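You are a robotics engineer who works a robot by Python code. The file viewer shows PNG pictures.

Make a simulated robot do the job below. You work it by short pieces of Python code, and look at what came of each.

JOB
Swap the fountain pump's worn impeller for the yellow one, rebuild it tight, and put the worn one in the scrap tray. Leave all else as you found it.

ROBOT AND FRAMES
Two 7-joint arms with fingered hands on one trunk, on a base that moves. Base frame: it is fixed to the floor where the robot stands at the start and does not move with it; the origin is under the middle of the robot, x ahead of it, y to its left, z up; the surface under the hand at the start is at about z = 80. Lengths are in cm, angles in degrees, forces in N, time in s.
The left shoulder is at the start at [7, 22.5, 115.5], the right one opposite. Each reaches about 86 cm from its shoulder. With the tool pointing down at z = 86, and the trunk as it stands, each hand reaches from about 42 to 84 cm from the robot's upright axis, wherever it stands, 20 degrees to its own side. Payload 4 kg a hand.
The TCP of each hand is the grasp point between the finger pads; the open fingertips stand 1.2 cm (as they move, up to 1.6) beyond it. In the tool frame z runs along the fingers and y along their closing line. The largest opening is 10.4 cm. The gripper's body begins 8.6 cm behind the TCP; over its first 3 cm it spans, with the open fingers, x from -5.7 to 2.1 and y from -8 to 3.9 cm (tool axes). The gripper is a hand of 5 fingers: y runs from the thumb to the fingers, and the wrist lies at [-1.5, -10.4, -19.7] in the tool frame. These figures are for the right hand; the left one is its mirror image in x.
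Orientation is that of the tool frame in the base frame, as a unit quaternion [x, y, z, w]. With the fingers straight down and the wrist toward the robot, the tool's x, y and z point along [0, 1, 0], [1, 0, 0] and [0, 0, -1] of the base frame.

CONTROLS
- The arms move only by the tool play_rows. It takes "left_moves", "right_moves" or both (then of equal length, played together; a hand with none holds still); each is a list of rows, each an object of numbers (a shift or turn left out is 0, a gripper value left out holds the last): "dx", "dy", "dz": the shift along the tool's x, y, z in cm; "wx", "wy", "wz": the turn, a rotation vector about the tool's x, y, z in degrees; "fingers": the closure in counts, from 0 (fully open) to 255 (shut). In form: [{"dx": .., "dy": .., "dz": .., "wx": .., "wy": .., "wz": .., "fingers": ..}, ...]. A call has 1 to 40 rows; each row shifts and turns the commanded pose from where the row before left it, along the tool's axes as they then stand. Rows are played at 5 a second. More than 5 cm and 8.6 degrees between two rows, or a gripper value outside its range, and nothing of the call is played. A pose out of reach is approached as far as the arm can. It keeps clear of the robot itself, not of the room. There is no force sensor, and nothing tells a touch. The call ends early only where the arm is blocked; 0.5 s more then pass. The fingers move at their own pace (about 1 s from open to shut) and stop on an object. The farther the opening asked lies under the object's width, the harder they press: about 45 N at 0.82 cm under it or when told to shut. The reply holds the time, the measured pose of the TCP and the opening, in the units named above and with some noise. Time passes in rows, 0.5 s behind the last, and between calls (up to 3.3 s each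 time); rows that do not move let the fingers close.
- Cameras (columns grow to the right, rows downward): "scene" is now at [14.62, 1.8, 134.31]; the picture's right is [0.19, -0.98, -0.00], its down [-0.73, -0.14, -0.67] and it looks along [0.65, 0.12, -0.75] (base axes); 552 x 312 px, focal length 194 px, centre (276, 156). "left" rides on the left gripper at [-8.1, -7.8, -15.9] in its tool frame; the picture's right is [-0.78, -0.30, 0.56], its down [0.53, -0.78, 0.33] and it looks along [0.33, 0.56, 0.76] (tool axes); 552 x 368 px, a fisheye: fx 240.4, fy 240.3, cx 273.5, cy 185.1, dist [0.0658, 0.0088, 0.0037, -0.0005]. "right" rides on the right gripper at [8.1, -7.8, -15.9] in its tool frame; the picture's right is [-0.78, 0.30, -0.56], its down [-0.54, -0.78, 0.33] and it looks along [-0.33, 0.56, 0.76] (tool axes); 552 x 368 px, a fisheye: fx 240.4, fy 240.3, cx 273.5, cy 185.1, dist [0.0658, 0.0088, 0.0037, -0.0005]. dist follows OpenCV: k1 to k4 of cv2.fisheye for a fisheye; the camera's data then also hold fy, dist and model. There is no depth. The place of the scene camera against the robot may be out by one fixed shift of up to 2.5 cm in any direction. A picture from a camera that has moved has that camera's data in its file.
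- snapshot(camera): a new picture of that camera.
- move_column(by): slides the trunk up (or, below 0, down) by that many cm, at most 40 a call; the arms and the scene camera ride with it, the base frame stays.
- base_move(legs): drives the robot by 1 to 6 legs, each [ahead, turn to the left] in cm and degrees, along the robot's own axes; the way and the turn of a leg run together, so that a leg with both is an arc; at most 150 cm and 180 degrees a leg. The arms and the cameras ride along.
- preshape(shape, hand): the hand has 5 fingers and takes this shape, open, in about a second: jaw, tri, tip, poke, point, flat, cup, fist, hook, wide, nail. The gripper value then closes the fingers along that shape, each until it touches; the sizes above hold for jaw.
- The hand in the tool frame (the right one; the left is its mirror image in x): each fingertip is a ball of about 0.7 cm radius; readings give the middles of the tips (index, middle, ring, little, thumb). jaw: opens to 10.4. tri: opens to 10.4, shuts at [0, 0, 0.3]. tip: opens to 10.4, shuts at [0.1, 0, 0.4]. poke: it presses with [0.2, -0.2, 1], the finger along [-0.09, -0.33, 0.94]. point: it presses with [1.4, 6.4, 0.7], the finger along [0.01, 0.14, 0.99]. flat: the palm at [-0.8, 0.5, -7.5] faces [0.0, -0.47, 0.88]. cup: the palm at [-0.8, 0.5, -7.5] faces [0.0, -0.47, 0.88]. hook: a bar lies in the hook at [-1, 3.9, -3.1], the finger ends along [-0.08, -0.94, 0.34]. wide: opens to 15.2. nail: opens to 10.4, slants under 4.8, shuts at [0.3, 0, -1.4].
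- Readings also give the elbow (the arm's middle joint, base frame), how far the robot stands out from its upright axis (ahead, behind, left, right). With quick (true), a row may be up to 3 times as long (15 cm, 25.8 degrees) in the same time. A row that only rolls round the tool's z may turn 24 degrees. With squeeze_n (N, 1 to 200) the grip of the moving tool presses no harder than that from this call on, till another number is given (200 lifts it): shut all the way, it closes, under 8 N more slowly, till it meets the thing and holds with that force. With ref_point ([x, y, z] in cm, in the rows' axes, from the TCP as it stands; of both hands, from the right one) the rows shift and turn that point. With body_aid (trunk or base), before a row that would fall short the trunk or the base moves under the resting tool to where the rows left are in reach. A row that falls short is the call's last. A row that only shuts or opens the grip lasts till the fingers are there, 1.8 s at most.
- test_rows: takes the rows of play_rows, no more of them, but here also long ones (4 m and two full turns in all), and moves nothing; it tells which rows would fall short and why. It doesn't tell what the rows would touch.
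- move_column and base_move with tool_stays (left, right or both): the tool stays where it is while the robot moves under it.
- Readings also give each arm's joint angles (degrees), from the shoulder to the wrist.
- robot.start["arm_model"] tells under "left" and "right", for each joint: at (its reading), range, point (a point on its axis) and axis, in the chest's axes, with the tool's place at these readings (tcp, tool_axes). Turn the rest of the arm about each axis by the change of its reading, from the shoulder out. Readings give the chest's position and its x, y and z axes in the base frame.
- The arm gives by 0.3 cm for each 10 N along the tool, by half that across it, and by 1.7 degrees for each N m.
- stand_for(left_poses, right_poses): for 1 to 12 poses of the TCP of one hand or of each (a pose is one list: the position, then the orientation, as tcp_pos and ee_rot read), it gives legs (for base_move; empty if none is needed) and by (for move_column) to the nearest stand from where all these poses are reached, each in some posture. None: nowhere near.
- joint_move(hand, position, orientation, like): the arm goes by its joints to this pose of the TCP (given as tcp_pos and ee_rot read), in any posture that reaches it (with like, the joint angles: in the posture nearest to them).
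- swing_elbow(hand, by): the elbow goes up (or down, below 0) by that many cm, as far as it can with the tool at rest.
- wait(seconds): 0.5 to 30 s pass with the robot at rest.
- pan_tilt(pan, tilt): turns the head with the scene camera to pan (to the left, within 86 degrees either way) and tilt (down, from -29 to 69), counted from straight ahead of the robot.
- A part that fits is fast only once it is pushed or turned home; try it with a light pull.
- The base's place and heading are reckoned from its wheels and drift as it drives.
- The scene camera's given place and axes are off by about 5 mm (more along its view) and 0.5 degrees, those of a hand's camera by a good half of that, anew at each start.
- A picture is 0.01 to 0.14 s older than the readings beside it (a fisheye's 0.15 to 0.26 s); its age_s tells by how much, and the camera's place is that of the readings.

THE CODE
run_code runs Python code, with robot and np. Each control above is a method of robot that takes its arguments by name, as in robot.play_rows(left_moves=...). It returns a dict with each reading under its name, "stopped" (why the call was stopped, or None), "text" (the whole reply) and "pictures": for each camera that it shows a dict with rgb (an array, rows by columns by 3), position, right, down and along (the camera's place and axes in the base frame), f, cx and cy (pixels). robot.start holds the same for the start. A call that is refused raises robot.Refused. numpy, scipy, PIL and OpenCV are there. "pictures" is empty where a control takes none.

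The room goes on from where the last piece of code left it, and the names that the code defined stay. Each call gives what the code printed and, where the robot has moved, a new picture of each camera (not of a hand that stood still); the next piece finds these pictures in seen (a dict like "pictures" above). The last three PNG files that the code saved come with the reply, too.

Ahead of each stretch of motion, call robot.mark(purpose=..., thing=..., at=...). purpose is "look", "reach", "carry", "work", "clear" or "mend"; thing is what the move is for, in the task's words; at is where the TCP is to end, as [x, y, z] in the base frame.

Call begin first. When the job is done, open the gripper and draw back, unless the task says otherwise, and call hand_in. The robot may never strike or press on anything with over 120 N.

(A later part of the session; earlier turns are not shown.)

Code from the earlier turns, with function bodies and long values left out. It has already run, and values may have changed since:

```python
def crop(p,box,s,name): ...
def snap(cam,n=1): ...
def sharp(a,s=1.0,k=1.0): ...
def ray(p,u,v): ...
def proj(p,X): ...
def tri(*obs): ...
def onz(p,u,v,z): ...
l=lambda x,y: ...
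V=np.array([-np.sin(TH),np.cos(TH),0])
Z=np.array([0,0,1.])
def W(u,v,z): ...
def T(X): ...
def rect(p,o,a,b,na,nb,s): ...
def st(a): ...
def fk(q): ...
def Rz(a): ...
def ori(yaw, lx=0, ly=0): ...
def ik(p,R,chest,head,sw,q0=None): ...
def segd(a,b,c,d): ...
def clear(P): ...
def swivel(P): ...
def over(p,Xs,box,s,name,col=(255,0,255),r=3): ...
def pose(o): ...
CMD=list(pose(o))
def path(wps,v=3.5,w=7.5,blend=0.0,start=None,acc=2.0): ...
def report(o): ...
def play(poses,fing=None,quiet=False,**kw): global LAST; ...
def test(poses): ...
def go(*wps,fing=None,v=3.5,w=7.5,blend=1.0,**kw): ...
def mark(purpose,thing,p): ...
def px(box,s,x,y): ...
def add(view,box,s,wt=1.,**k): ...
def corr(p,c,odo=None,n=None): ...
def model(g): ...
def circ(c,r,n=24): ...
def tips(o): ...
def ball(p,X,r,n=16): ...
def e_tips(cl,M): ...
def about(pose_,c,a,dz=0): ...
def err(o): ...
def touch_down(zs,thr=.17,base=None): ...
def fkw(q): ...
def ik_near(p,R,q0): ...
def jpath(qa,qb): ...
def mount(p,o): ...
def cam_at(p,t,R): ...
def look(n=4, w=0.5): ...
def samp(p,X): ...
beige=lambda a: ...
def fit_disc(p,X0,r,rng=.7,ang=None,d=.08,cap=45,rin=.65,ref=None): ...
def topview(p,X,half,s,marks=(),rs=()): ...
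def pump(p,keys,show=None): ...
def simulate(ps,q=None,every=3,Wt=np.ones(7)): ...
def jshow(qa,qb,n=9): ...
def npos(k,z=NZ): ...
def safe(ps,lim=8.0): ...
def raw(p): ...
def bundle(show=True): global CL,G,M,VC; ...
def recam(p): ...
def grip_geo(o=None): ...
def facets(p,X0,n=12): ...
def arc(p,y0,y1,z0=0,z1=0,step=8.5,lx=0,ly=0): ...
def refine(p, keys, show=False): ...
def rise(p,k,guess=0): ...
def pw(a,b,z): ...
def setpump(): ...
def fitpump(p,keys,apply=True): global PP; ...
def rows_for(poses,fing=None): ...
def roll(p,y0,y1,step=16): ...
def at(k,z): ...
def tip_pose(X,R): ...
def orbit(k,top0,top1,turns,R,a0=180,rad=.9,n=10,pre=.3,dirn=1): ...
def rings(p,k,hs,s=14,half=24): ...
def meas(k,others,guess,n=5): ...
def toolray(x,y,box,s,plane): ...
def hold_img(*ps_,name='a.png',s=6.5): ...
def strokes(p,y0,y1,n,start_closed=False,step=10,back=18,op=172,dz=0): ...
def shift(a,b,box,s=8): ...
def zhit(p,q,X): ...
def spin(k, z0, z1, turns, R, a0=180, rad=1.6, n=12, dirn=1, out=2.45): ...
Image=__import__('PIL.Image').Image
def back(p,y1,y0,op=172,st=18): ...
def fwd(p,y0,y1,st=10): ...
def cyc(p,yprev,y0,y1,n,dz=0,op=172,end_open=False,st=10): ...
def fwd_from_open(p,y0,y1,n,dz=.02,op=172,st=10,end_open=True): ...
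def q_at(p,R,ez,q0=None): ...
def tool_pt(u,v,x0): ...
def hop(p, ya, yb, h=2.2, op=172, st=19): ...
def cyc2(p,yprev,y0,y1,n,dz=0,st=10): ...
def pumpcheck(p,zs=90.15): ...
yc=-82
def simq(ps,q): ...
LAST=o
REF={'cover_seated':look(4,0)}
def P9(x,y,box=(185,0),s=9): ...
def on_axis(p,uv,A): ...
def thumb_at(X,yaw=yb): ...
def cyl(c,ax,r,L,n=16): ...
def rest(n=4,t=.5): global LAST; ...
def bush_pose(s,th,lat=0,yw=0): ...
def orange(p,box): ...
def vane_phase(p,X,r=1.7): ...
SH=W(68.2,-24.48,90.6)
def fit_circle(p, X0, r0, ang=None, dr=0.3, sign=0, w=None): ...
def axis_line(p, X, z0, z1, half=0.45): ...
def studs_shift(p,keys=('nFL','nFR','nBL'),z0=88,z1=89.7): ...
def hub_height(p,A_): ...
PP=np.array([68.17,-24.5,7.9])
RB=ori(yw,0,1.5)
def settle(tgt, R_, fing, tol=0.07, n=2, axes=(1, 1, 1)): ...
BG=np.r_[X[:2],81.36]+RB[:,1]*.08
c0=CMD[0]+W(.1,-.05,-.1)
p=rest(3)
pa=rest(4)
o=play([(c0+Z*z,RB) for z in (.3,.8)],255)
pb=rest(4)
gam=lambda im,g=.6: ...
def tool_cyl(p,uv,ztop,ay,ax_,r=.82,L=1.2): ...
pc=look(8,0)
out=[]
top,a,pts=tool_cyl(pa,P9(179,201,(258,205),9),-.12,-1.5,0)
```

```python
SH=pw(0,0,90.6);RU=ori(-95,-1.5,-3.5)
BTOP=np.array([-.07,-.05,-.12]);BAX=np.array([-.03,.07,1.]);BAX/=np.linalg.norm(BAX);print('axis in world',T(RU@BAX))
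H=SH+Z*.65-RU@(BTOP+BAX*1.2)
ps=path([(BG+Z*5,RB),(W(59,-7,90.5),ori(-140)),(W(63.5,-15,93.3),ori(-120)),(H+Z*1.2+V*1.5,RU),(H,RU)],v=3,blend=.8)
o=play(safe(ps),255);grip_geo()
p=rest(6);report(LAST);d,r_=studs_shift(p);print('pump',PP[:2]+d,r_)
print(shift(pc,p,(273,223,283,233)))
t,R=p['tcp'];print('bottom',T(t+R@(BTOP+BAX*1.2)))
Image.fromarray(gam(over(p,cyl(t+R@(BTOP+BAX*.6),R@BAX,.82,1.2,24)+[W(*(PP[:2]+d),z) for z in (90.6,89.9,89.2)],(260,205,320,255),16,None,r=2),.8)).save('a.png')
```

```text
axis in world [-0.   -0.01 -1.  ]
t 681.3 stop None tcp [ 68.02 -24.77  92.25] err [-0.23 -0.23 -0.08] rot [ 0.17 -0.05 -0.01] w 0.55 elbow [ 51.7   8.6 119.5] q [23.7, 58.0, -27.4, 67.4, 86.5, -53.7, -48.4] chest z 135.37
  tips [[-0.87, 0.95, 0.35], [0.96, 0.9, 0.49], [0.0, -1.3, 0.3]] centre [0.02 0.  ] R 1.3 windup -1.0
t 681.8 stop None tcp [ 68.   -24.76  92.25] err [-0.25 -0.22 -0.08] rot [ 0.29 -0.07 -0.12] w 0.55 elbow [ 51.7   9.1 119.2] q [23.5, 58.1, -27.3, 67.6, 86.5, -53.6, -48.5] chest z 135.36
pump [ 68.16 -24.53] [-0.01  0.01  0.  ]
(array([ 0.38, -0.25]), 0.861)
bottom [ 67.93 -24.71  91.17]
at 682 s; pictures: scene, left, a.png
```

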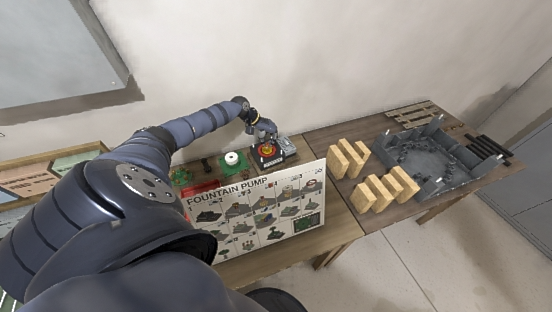

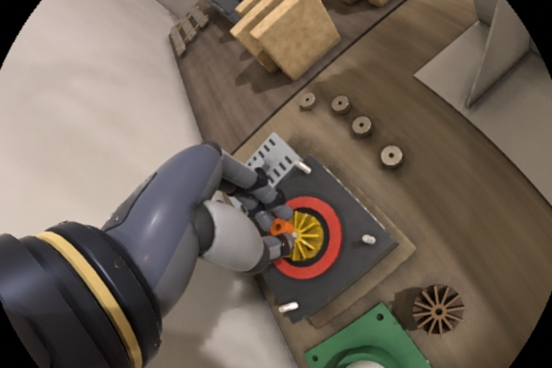

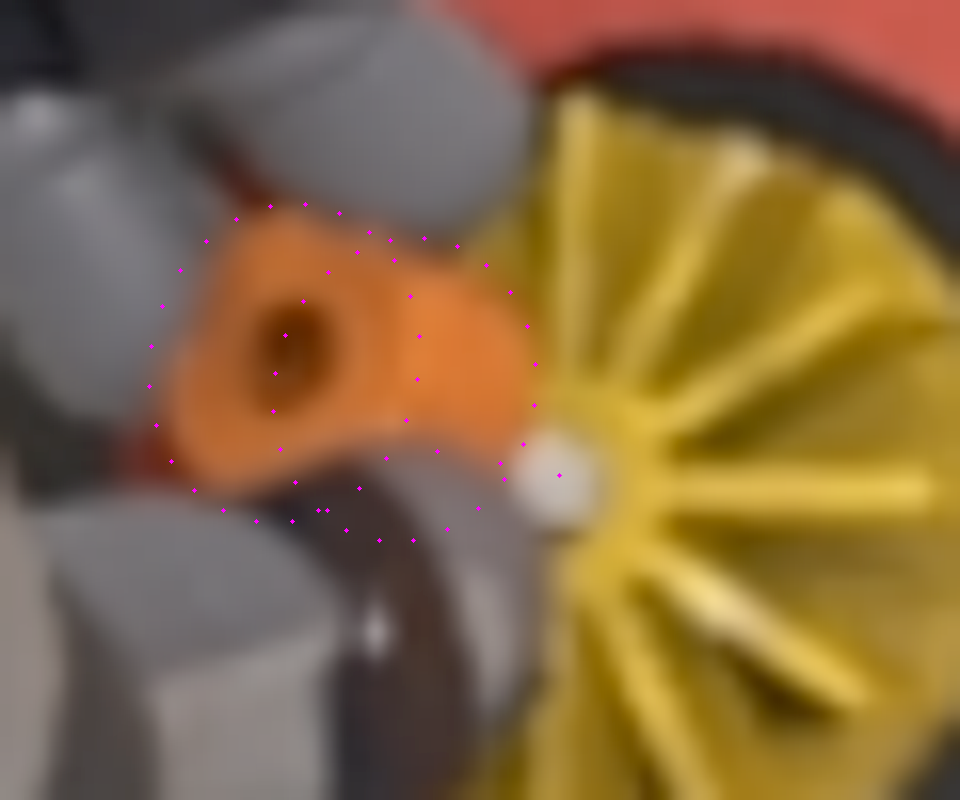

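```python
top,a,pts=tool_cyl(p,P9(293,352,(260,205),16),-.1,-1,0);print(top,a)
BTOP,BAX=top,a;RU=ori(-95,0,0.5)
A_=W(*(PP[:2]+d),90.6)
tgt=A_+Z*.25-RU@(BTOP+BAX*1.2)
e0=pose(LAST)[0]-CMD[0]
o=play([(tgt-e0*[.7,.7,0],RU)],255)
p=rest(6);report(LAST);d,r_=studs_shift(p);print('pump',PP[:2]+d,r_)
t,R=p['tcp'];print('bottom',T(t+R@(BTOP+BAX*1.2)),'top',T(t+R@BTOP))
Image.fromarray(gam(over(p,cyl(t+R@(BTOP+BAX*.6),R@BAX,.82,1.2,24)+[W(*(PP[:2]+d),z) for z in (90.6,89.9,89.2)],(260,205,320,255),16,None,r=2),.8)).save('a.png')
```

```text
[-0.14 -0.03 -0.1 ] [ 0.   -0.02  1.  ]
t 682.4 stop None tcp [ 68.44 -24.56  91.93] err [-0.03 -0.13 -0.02] rot [-0.05  0.16  0.33] w 0.55 elbow [ 51.5   9.5 118.9] q [21.1, 57.4, -24.1, 65.3, 92.3, -52.4, -54.1] chest z 135.43
t 682.9 stop None tcp [ 68.46 -24.55  91.9 ] err [-0.01 -0.12 -0.05] rot [-0.05  0.16  0.33] w 0.55 elbow [ 51.5   9.5 118.9] q [21.1, 57.4, -24.1, 65.2, 92.3, -52.4, -54.2] chest z 135.42
pump [ 68.38 -24.48] [ 0. -0. -0.]
bottom [ 68.32 -24.5   90.8 ] top [ 68.32 -24.51  92.  ]
at 683 s; pictures: scene, left, a.png
```

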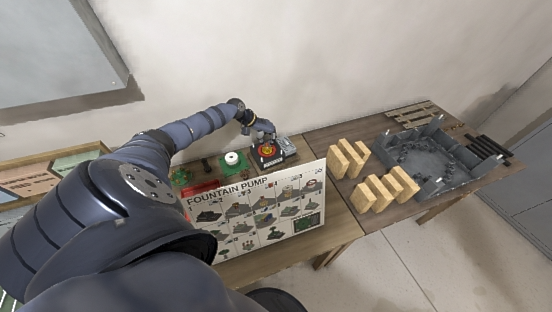

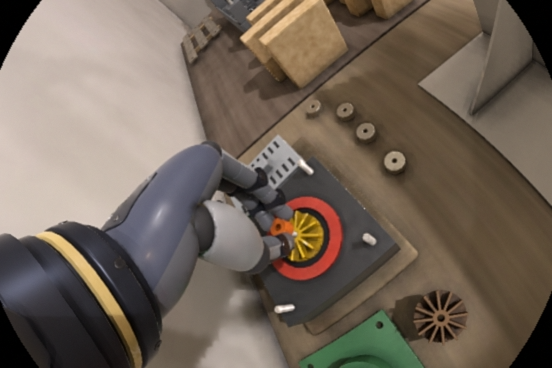

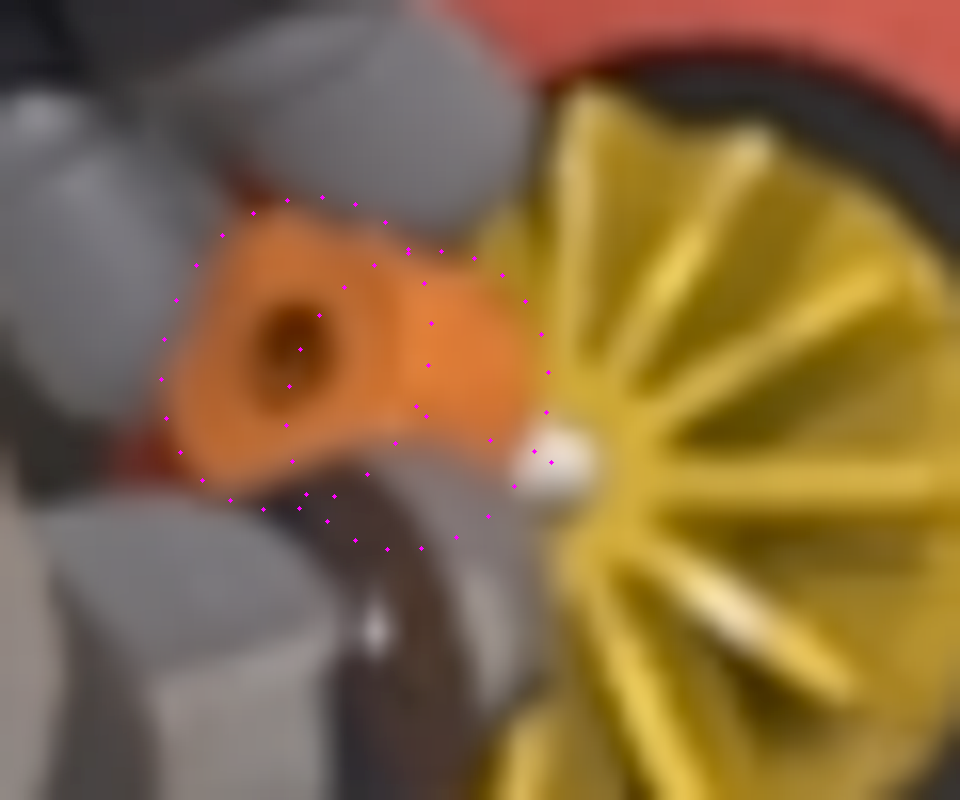

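```python
c0=CMD[0].copy()
mark('work','orange bush',c0-Z*1.65)
o=play([(c0-Z*z,RU) for z in (.2,.45,.7,.95)],255);grip_geo()
p1=rest(5);report(LAST);d,r_=studs_shift(p1);print('pump',PP[:2]+d,r_)
t,R=p1['tcp'];print('bottom',T(t+R@(BTOP+BAX*1.2)),shift(p,p1,(273,223,283,233)))
Image.fromarray(gam(np.hstack([over(x,[],(262,205,310,255),11,None) for x in (p,p1)]),.8)).save('a.png')
```

```text
t 683.9 stop None tcp [ 68.31 -24.47  91.11] err [-0.16 -0.04  0.11] rot [-0.05  0.16  0.33] w 0.71 elbow [ 51.2   8.8 118.3] q [21.2, 56.5, -24.0, 63.7, 92.4, -52.3, -55.6] chest z 135.29
  tips [[-0.87, 0.95, 0.35], [0.96, 0.9, 0.49], [0.02, -1.35, 0.25]] centre [ 0.02 -0.03] R 1.32 windup -1.0
t 684.4 stop None tcp [ 68.31 -24.46  91.09] err [-0.16 -0.03  0.09] rot [-0.05  0.16  0.33] w 0.71 elbow [ 51.2   8.8 118.3] q [21.2, 56.5, -24.0, 63.7, 92.4, -52.2, -55.6] chest z 135.29
pump [ 68.14 -24.46] [-0.01  0.01  0.  ]
bottom [ 68.16 -24.41  89.99] (array([-0.38, -0.12]), 0.981)
at 684 s; pictures: scene, left, a.png
```

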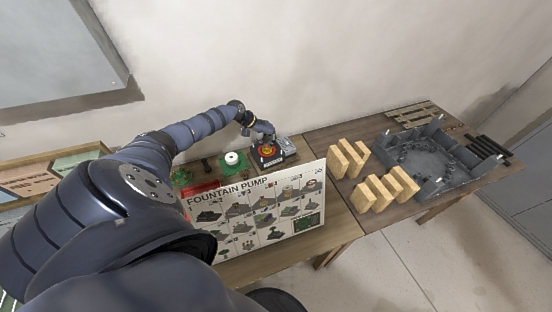

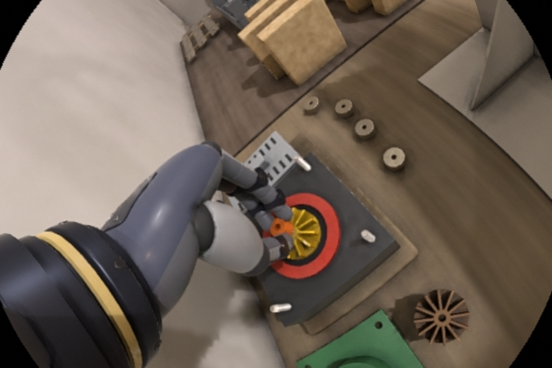

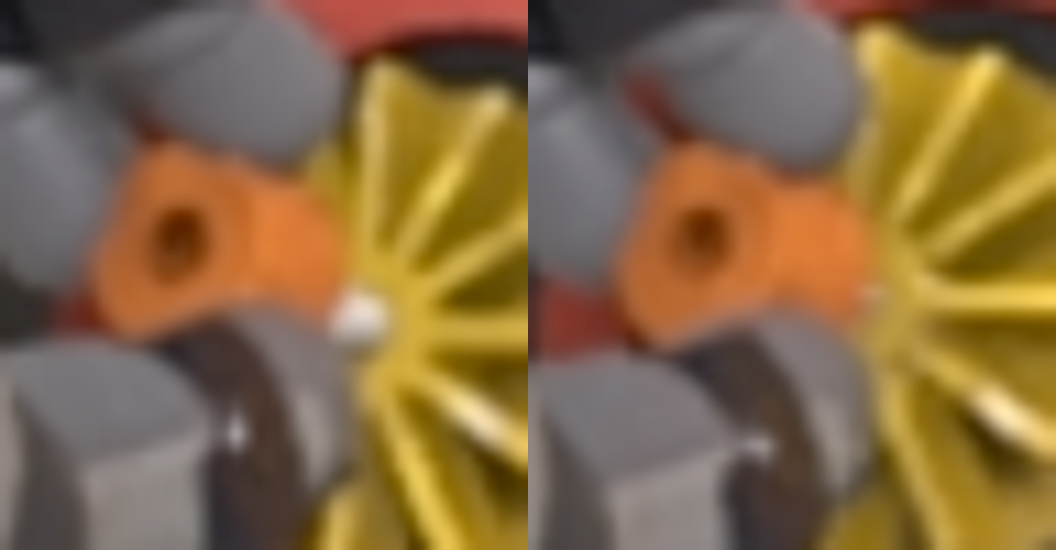

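```python
o=play([(c0-Z*z,RU) for z in (1.35,1.7,1.95)],255);grip_geo()
p2=rest(5);report(LAST);d,r_=studs_shift(p2);print('pump',PP[:2]+d,r_)
t,R=p2['tcp'];print('bottom',T(t+R@(BTOP+BAX*1.2)),shift(p,p2,(273,223,283,233)))
Image.fromarray(gam(np.hstack([over(x,[],(262,205,310,255),11,None) for x in (REF['bush_seated'],p2)]),.8)).save('a.png')
```

```text
t 685.2 stop None tcp [ 68.3  -24.35  90.32] err [-0.17  0.08  0.32] rot [-0.07  0.05  0.33] w 0.68 elbow [ 50.9   8.4 118.3] q [21.9, 56.3, -25.8, 62.3, 93.7, -51.1, -56.9] chest z 135.33
  tips [[-0.87, 0.95, 0.35], [0.88, 0.85, 0.41], [-0.12, -1.38, 0.21]] centre [-0.05 -0.07] R 1.31 windup -3.0
t 685.7 stop None tcp [ 68.29 -24.35  90.32] err [-0.18  0.09  0.32] rot [-0.07  0.05  0.33] w 0.68 elbow [ 50.9   8.4 118.3] q [21.9, 56.3, -25.8, 62.3, 93.6, -51.2, -56.8] chest z 135.33
pump [ 68.12 -24.34] [ 0. -0. -0.]
bottom [ 68.15 -24.3   89.22] (array([-5.12, -5.25]), 0.405)
at 686 s; pictures: scene, left, a.png
```

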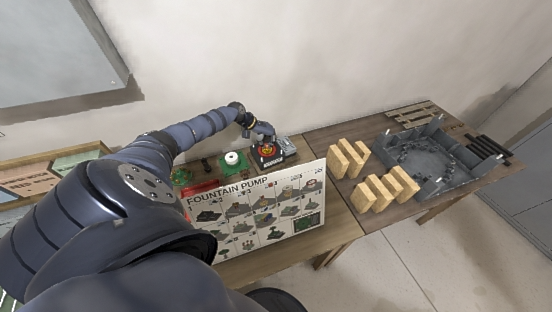

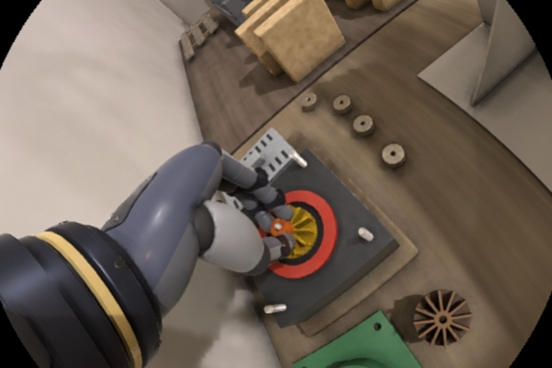

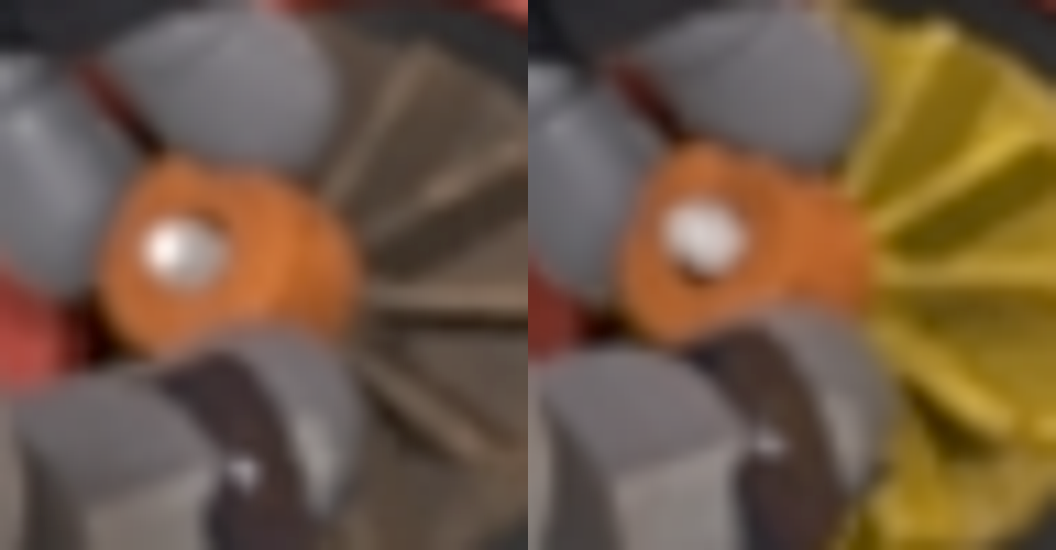

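```python
c1=CMD[0].copy()
mark('clear','orange bush',c1+Z*3)
o=play([(c1+Z*.3,RU),(c1+Z*.3,RU)],[255,185],quiet=True,squeeze_n=8)
CG=W(71.3,-8.2,85.35);RC=ori(yc,0,.5)
mark('reach','white impeller cap',CG)
ps=path([(c1+Z*3.3,ori(-92)),(W(70.5,-13,93),RC),(CG+Z*4.5,RC),(CG+Z*2.2,RC)],blend=1.0)
n=len(ps);f=[185,170]+list(np.linspace(140,75,n-4))+[75,75]
o=play(safe(ps),f)
p=rest(5);report(LAST)
X,sc=fit_disc(p,np.r_[CG[:2],85.62],2.87);print('cap',T(X),sc)
over(p,circ(X,2.87,36),(235,170,345,290),8,'a.png',r=2)
Image.fromarray(np.hstack([over(x,[],(235,50,315,130),7,None) for x in (REF['nocap_side'],p)])).save('b.png')
```

```text
t 689.5 stop None tcp [70.89 -8.22 87.68] err [-0.41 -0.02  0.13] rot [ 0.02 -0.25 -0.18] w 7.1 elbow [ 49.6  19.5 122.1] q [-14.9, 67.3, -6.6, 67.6, 115.5, -38.1, -66.4] chest z 135.33
t 690.0 stop None tcp [70.89 -8.22 87.68] err [-0.41 -0.02  0.13] rot [ 0.02 -0.25 -0.18] w 7.08 elbow [ 49.6  19.2 122.5] q [-14.9, 67.3, -6.6, 67.6, 115.5, -38.0, -66.4] chest z 135.33
cap [71.38 -8.26 85.62] 10.953001405043251
at 690 s; pictures: scene, left, a.png, b.png
```

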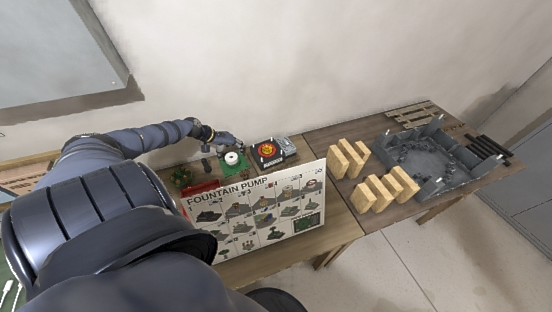

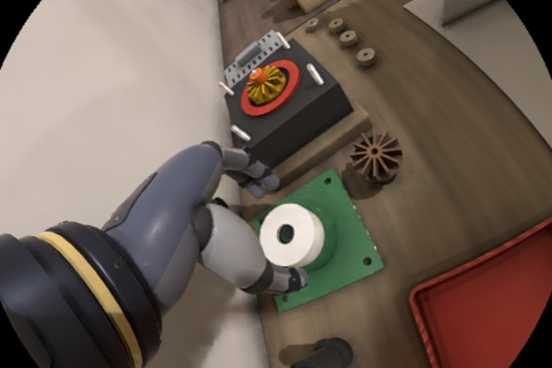

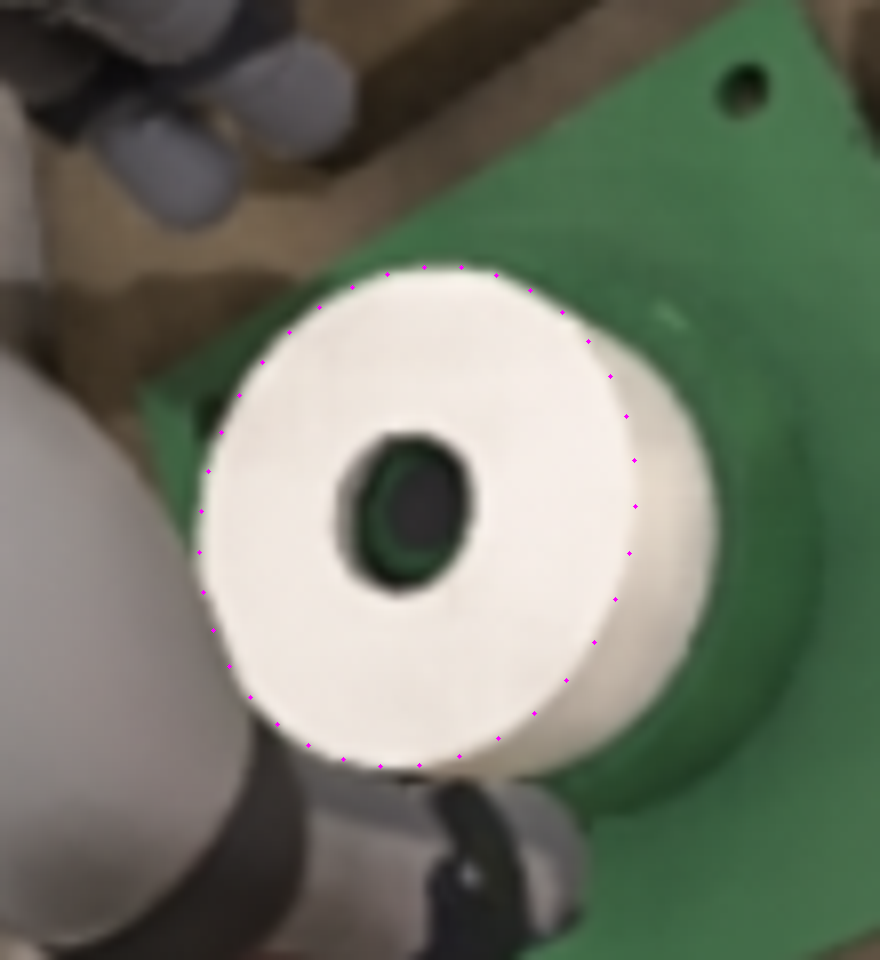

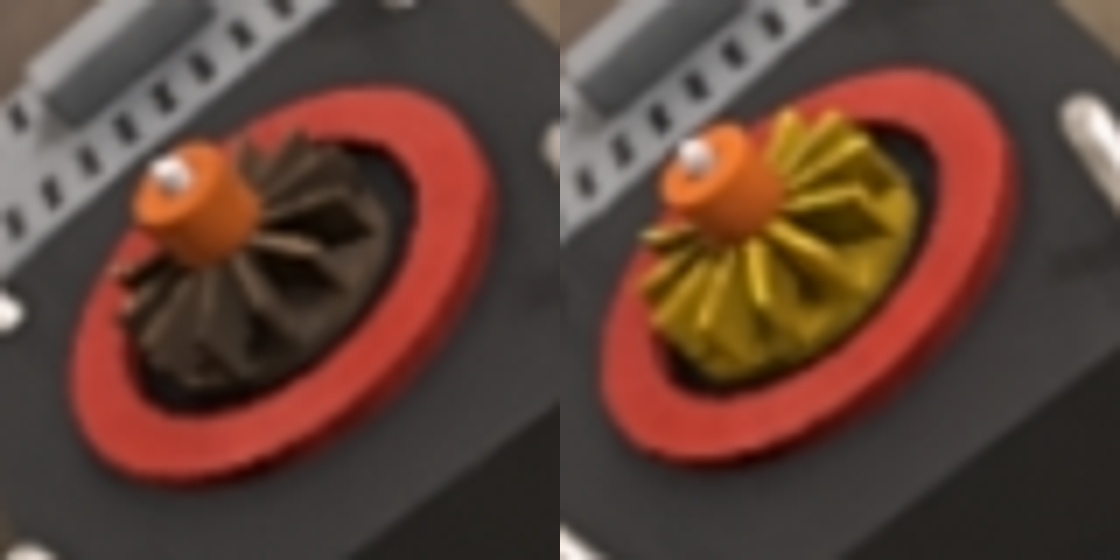

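```python
CG=np.r_[X[:2],85.42]
o=play(path([(CG+W(.22,.05,-.12),RC)],v=.9),82)
settle(CG,RC,82,tol=.14,n=1)
o=play([(CMD[0],RC)]*2,255,squeeze_n=6);grip_geo()
p=rest(5);REF['cap_grip']=p;report(LAST)
X,sc=fit_disc(p,np.r_[CG[:2],85.62],2.87);t,R=p['tcp'];CT=R.T@(X-t);CAX=R.T@Z;print('cap',T(X),sc,CT)
over(p,circ(X,2.87,36)+circ(X-Z*2,2.87,36),(235,170,345,290),8,'a.png',r=2);
```

```text
t 691.0 stop None tcp [71.55 -8.37 85.37] err [-0.05 -0.16  0.07] rot [ 0.02 -0.25 -0.18] w 7.02 elbow [ 49.3  17.5 120.3] q [-9.1, 63.3, -8.9, 62.0, 113.5, -40.2, -69.6] chest z 135.33
t 691.6 stop None tcp [71.33 -8.37 85.51] err [-0.13 -0.26  0.17] rot [ 0.02 -0.25 -0.18] w 7.02 elbow [ 49.2  18.  120.4] q [-9.9, 63.6, -8.6, 62.6, 113.7, -39.8, -69.4] chest z 135.33
t 693.1 stop None tcp [71.35 -8.36 85.52] err [-0.11 -0.24  0.18] rot [ 0.02 -0.25 -0.18] w 4.99 elbow [ 49.2  18.  120.4] q [-9.9, 63.6, -8.6, 62.6, 113.7, -39.8, -69.5] chest z 135.33
  tips [[-0.89, 3.02, 0.41], [0.87, 3.2, 0.39], [0.0, -3.4, 0.36]] centre [ 0.32 -0.08] R 3.33 windup 0.0
t 693.6 stop None tcp [71.34 -8.35 85.5 ] err [-0.11 -0.23  0.16] rot [ 0.02 -0.25 -0.18] w 5.0 elbow [ 49.2  18.  120.4] q [-9.9, 63.6, -8.6, 62.6, 113.7, -39.8, -69.5] chest z 135.33
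cap [71.51 -8.27 85.62] 5.131564067907637 [ 0.18 -0.05 -0.12]
at 694 s; pictures: scene, left, a.png
```

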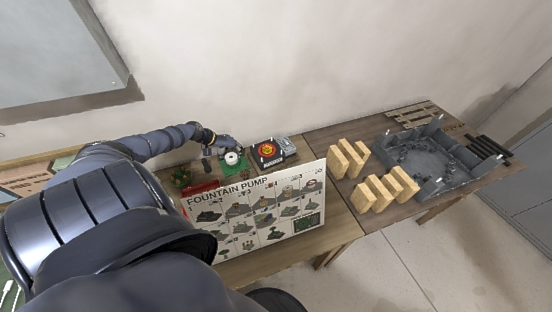

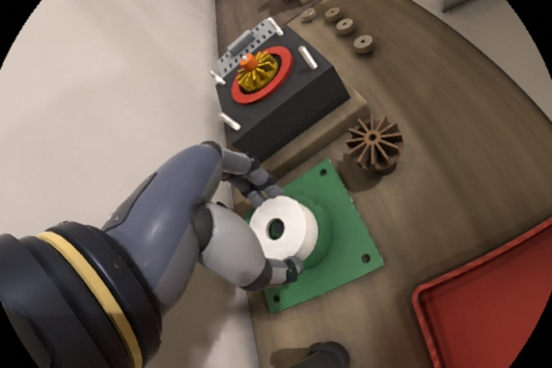

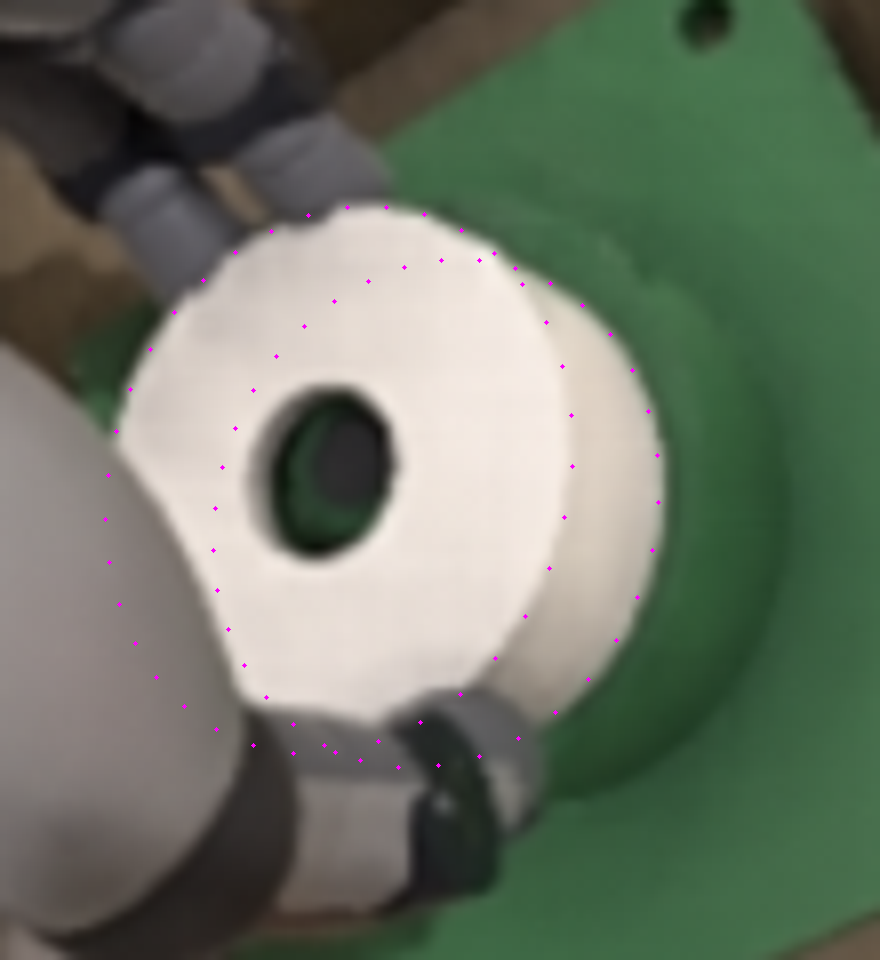

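```python
H=pw(0,0,92.0)-RC@CT*[1,1,0]+W(.12,.2,0)
mark('carry','white impeller cap',H-Z*2.6)
c0=CMD[0].copy()
ps=[(c0+Z*z,RC) for z in (.5,1.4)]
ps+=path([(c0+Z*7.5,RC),(W(70,-15,94),RC),(H+Z*1.8+V*.8,RC),(H+Z*1.0,RC),(H,RC)],start=ps[-1],v=3,blend=.7)
o=play(safe(ps),255);grip_geo()
p=rest(6);report(LAST);d,r_=studs_shift(p,('nFL','nFR','nBL'));print('pump',PP[:2]+d,r_)
t,R=p['tcp'];top=t+R@CT
X,r,e=fit_circle(p,top,2.87,np.r_[np.arange(-60,20,5.),np.arange(215,250,5.)],sign=1);print('cap top',T(top),T(X),r,e)
X,r,e=fit_circle(p,top-Z*2.08,2.87,np.arange(100,215,5.),sign=1);print('cap bottom',T(X),r,e)
for nm,z,r0,ang in (('ring in',88.0,2.95,np.arange(100,220,5.)),('ring out',88.0,4.04,np.arange(90,250,5.))):
    X,r,e=fit_circle(p,pw(0,0,z),r0,ang,sign=1);print(nm,T(X),round(r,2),round(e,3))
over(p,circ(top,2.87,36)+circ(top-R@CAX*2.08,2.87,36)+circ(X,4.04,36),(235,170,365,300),8,'a.png',r=2);
```

```text
t 696.5 stop None tcp [ 68.03 -24.37  92.25] err [-0.09 -0.    0.25] rot [ 0.02 -0.25 -0.18] w 4.93 elbow [ 51.4  11.5 120.3] q [17.0, 61.5, -26.7, 73.8, 84.6, -42.3, -32.1] chest z 135.33
  tips [[-0.98, 2.99, 0.46], [0.81, 3.16, 0.37], [0.0, -3.4, 0.36]] centre [ 0.22 -0.1 ] R 3.31 windup 1.0
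t 697.0 stop None tcp [ 68.   -24.4   92.24] err [-0.12 -0.03  0.24] rot [ 0.02 -0.25 -0.18] w 4.94 elbow [ 51.4  11.5 120.3] q [16.9, 61.5, -26.7, 73.9, 84.6, -42.2, -32.1] chest z 135.33
pump [ 68.2 -24.4] [-0.01  0.01  0.01]
cap top [ 68.17 -24.33  92.36] [ 68.18 -24.38  92.36] 2.815091708231054 0.01580672135916905
cap bottom [ 68.14 -24.26  90.28] 2.8645110425484135 0.011850950932809301
ring in [ 68.28 -24.34  88.  ] 2.95 0.008
ring out [ 68.26 -24.35  88.  ] 4.04 0.013
at 697 s; pictures: scene, left, a.png
```

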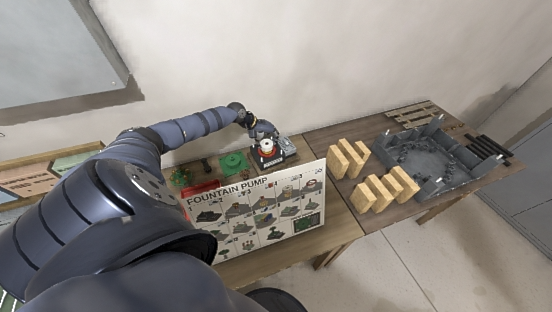

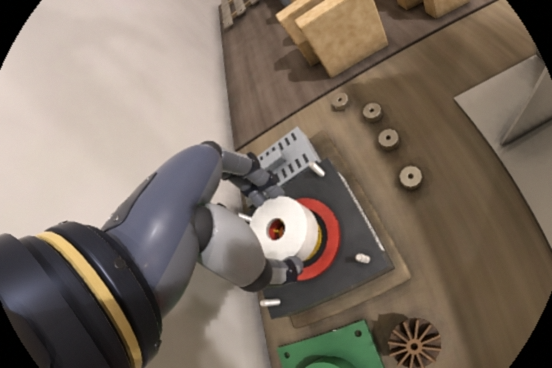

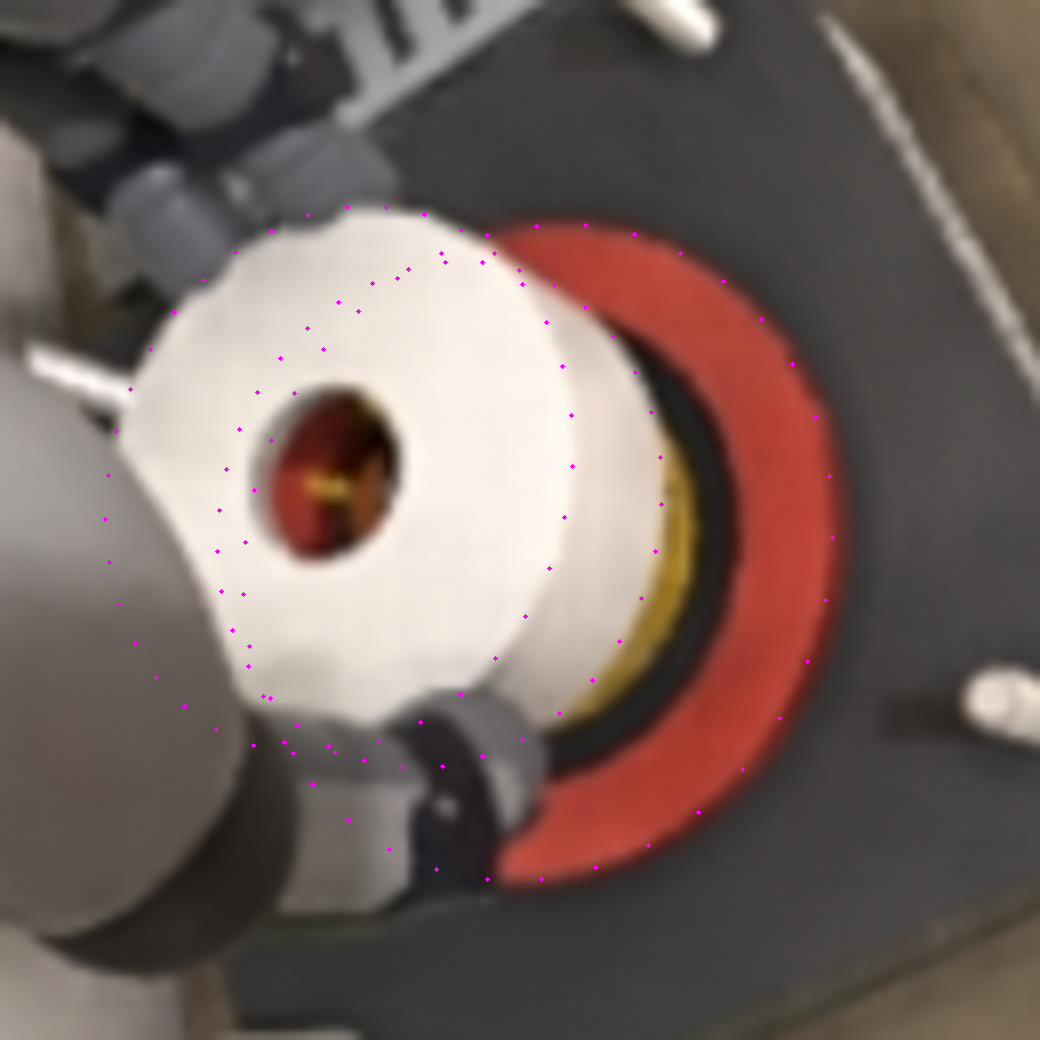

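```python
def capcheck(p):
    d,r_=studs_shift(p);t,R=p['tcp'];top=t+R@CT
    Xb,r,e=fit_circle(p,top-Z*2.08,2.87,np.arange(100,215,5.),dr=.2,sign=1)
    Xr,r,e=fit_circle(p,W(*(PP[:2]+d),88.0),4.04,np.arange(90,250,5.),sign=1)
    print('shaft',PP[:2]+d,'cap top',T(top),'cap bottom',T(Xb),'ring',T(Xr));return d,Xb,Xr
c0=CMD[0]+W(.08,-.07,0)
mark('work','white impeller cap',c0-Z*2.7)
o=play([(c0-Z*z,RC) for z in (.4,.95,1.45)],255)
p=rest(6);report(LAST);d,Xb,Xr=capcheck(p)
over(p,[],(235,170,365,300),8,'a.png',r=2);
```

```text
t 697.9 stop None tcp [ 68.   -24.7   90.66] err [-0.2  -0.25  0.11] rot [ 0.02 -0.25 -0.18] w 4.9 elbow [ 51.4  11.  119.2] q [17.4, 59.5, -26.9, 71.0, 84.8, -41.7, -34.6] chest z 135.33
t 698.4 stop None tcp [ 67.98 -24.71  90.67] err [-0.22 -0.27  0.12] rot [ 0.02 -0.25 -0.18] w 4.88 elbow [ 51.4  11.  119.2] q [17.4, 59.5, -26.9, 71.1, 84.7, -41.7, -34.5] chest z 135.33
shaft [ 68.05 -24.63] cap top [ 68.15 -24.64  90.79] cap bottom [ 68.04 -24.58  88.71] ring [ 67.98 -24.51  88.  ]
at 698 s; pictures: scene, left, a.png
```

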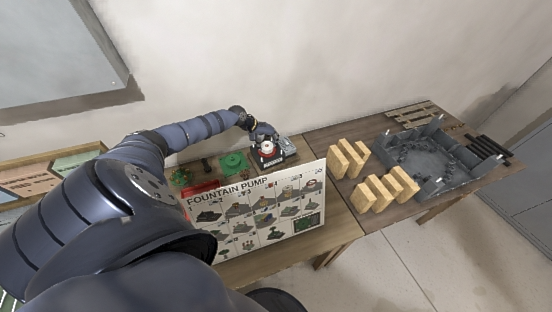

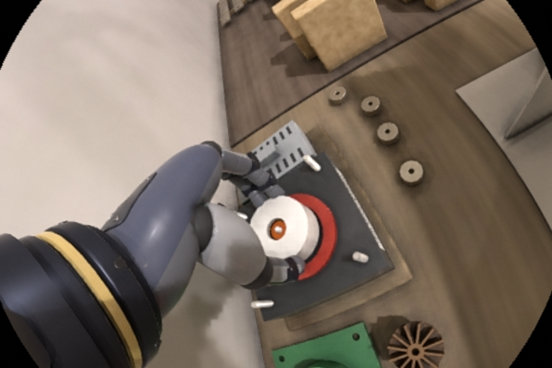

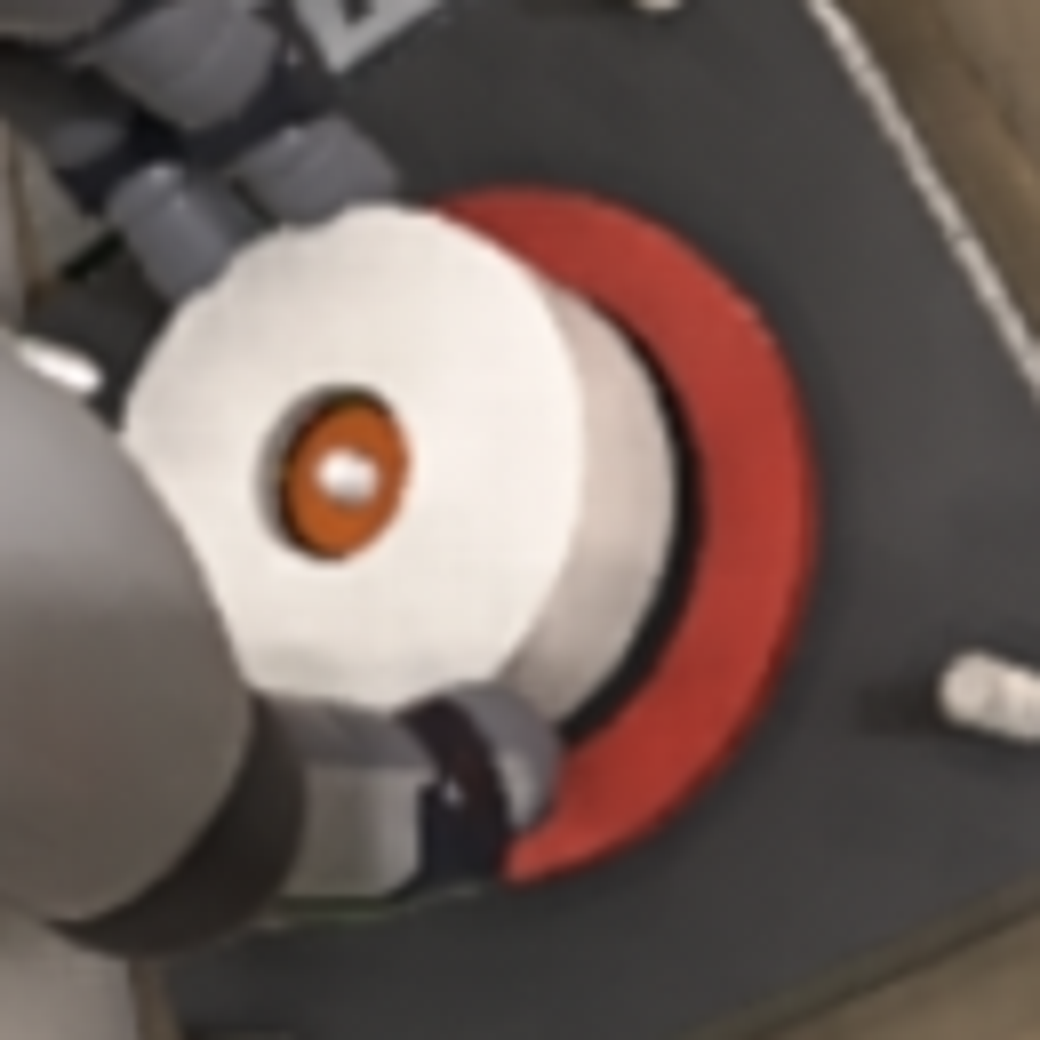

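```python
c0=CMD[0]+W(0,.03,0)
o=play([(c0-Z*z,RC) for z in (.3,.6,.9,1.15,1.3)],255);grip_geo()
p=rest(6);report(LAST);d,Xb,Xr=capcheck(p)
Image.fromarray(np.hstack([over(x,[],(240,175,345,290),5.5,None) for x in (REF['cap_seated'],p)])).save('a.png')
```

```text
t 699.6 stop None tcp [ 68.12 -24.41  89.87] err [-0.08  0.01  0.62] rot [-0.22 -0.47  0.07] w 4.96 elbow [ 50.7  10.7 118.4] q [17.2, 58.3, -26.9, 69.5, 85.0, -40.9, -36.2] chest z 135.32
  tips [[-0.9, 2.88, 0.41], [0.8, 3.08, 0.25], [0.04, -3.53, 0.31]] centre [ 0.33 -0.21] R 3.33 windup 1.0
t 700.1 stop None tcp [ 68.13 -24.42  89.85] err [-0.07 -0.01  0.6 ] rot [-0.22 -0.47  0.07] w 4.96 elbow [ 50.7  10.7 118.4] q [17.3, 58.3, -26.9, 69.4, 85.0, -40.9, -36.3] chest z 135.31
shaft [ 68.15 -24.35] cap top [ 68.3  -24.35  89.97] cap bottom [ 68.31 -24.27  87.89] ring [ 68.28 -24.29  88.  ]
at 700 s; pictures: scene, left, a.png
```

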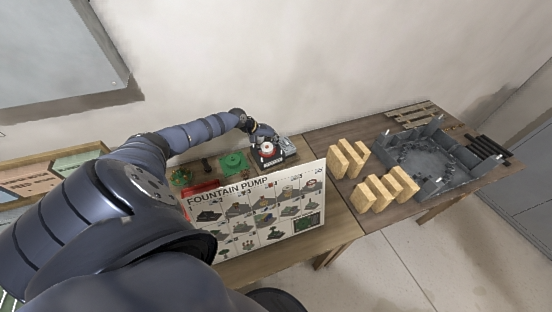

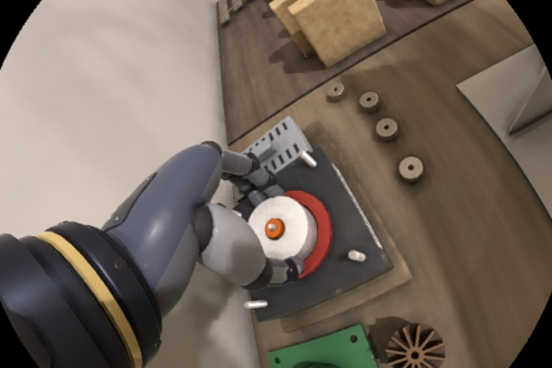

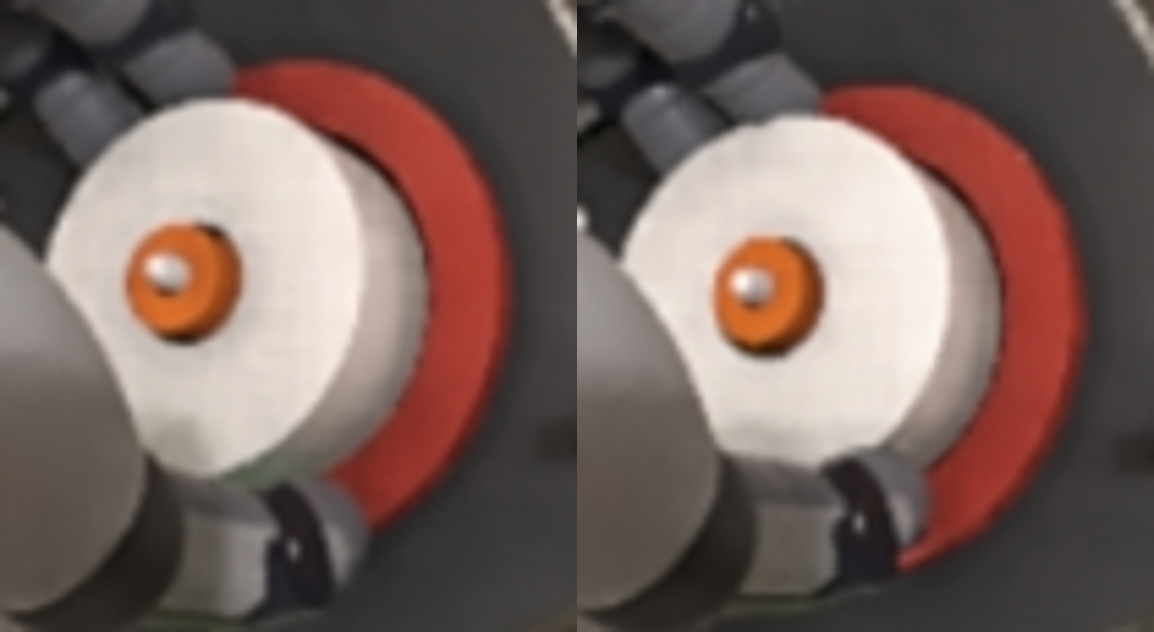

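```python
def cap_meas(p):
    d,r_=studs_shift(p);A_=W(*(PP[:2]+d),0)
    Xs,r0,e=fit_circle(p,A_+Z*90.3,.82,np.arange(-130,60,8.),dr=.2,sign=1)
    Xt,r,e=fit_circle(p,A_+Z*89.65,2.85,np.r_[np.arange(-50,20,5.),np.arange(110,250,5.)],dr=.25)
    Xr,r2,e2=fit_circle(p,A_+Z*88.0,4.04,np.arange(90,250,5.),sign=1)
    Xi,r3,e3=fit_circle(p,A_+Z*88.0,2.95,np.arange(110,230,5.),dr=.2,sign=1)
    print('bush',T(Xs-A_)[:2],'cap top',T(Xt-A_)[:2],round(r,2),round(e,3),'ring out',T(Xr-A_)[:2],'ring in',T(Xi-A_)[:2],'view',T(A_+Z*89.6-p['position']));return A_,Xt,r
for x in (REF['cap_top'],REF['cap_seated'],p): A_,Xt,r=cap_meas(x)
over(p,circ(Xt,r,48),(240,175,345,290),9,'a.png',r=2);s=snap('scene',6);crop(s,(250,135,290,170),20,'b.png')
```

```text
bush [-0.05  0.14] cap top [0.1  0.01] 2.86 0.007 ring out [-0.13  0.06] ring in [-0.12  0.16] view [  8.97  -6.64 -20.23]
bush [0.1  0.05] cap top [ 0.18 -0.06] 2.86 0.009 ring out [-0.04  0.  ] ring in [0.01 0.13] view [  9.    -6.98 -16.06]
bush [0.1  0.05] cap top [ 0.05 -0.04] 2.75 0.021 ring out [0.13 0.06] ring in [ 0.2  -0.06] view [  9.27  -7.03 -16.41]
at 700 s; pictures: a.png, b.png
```

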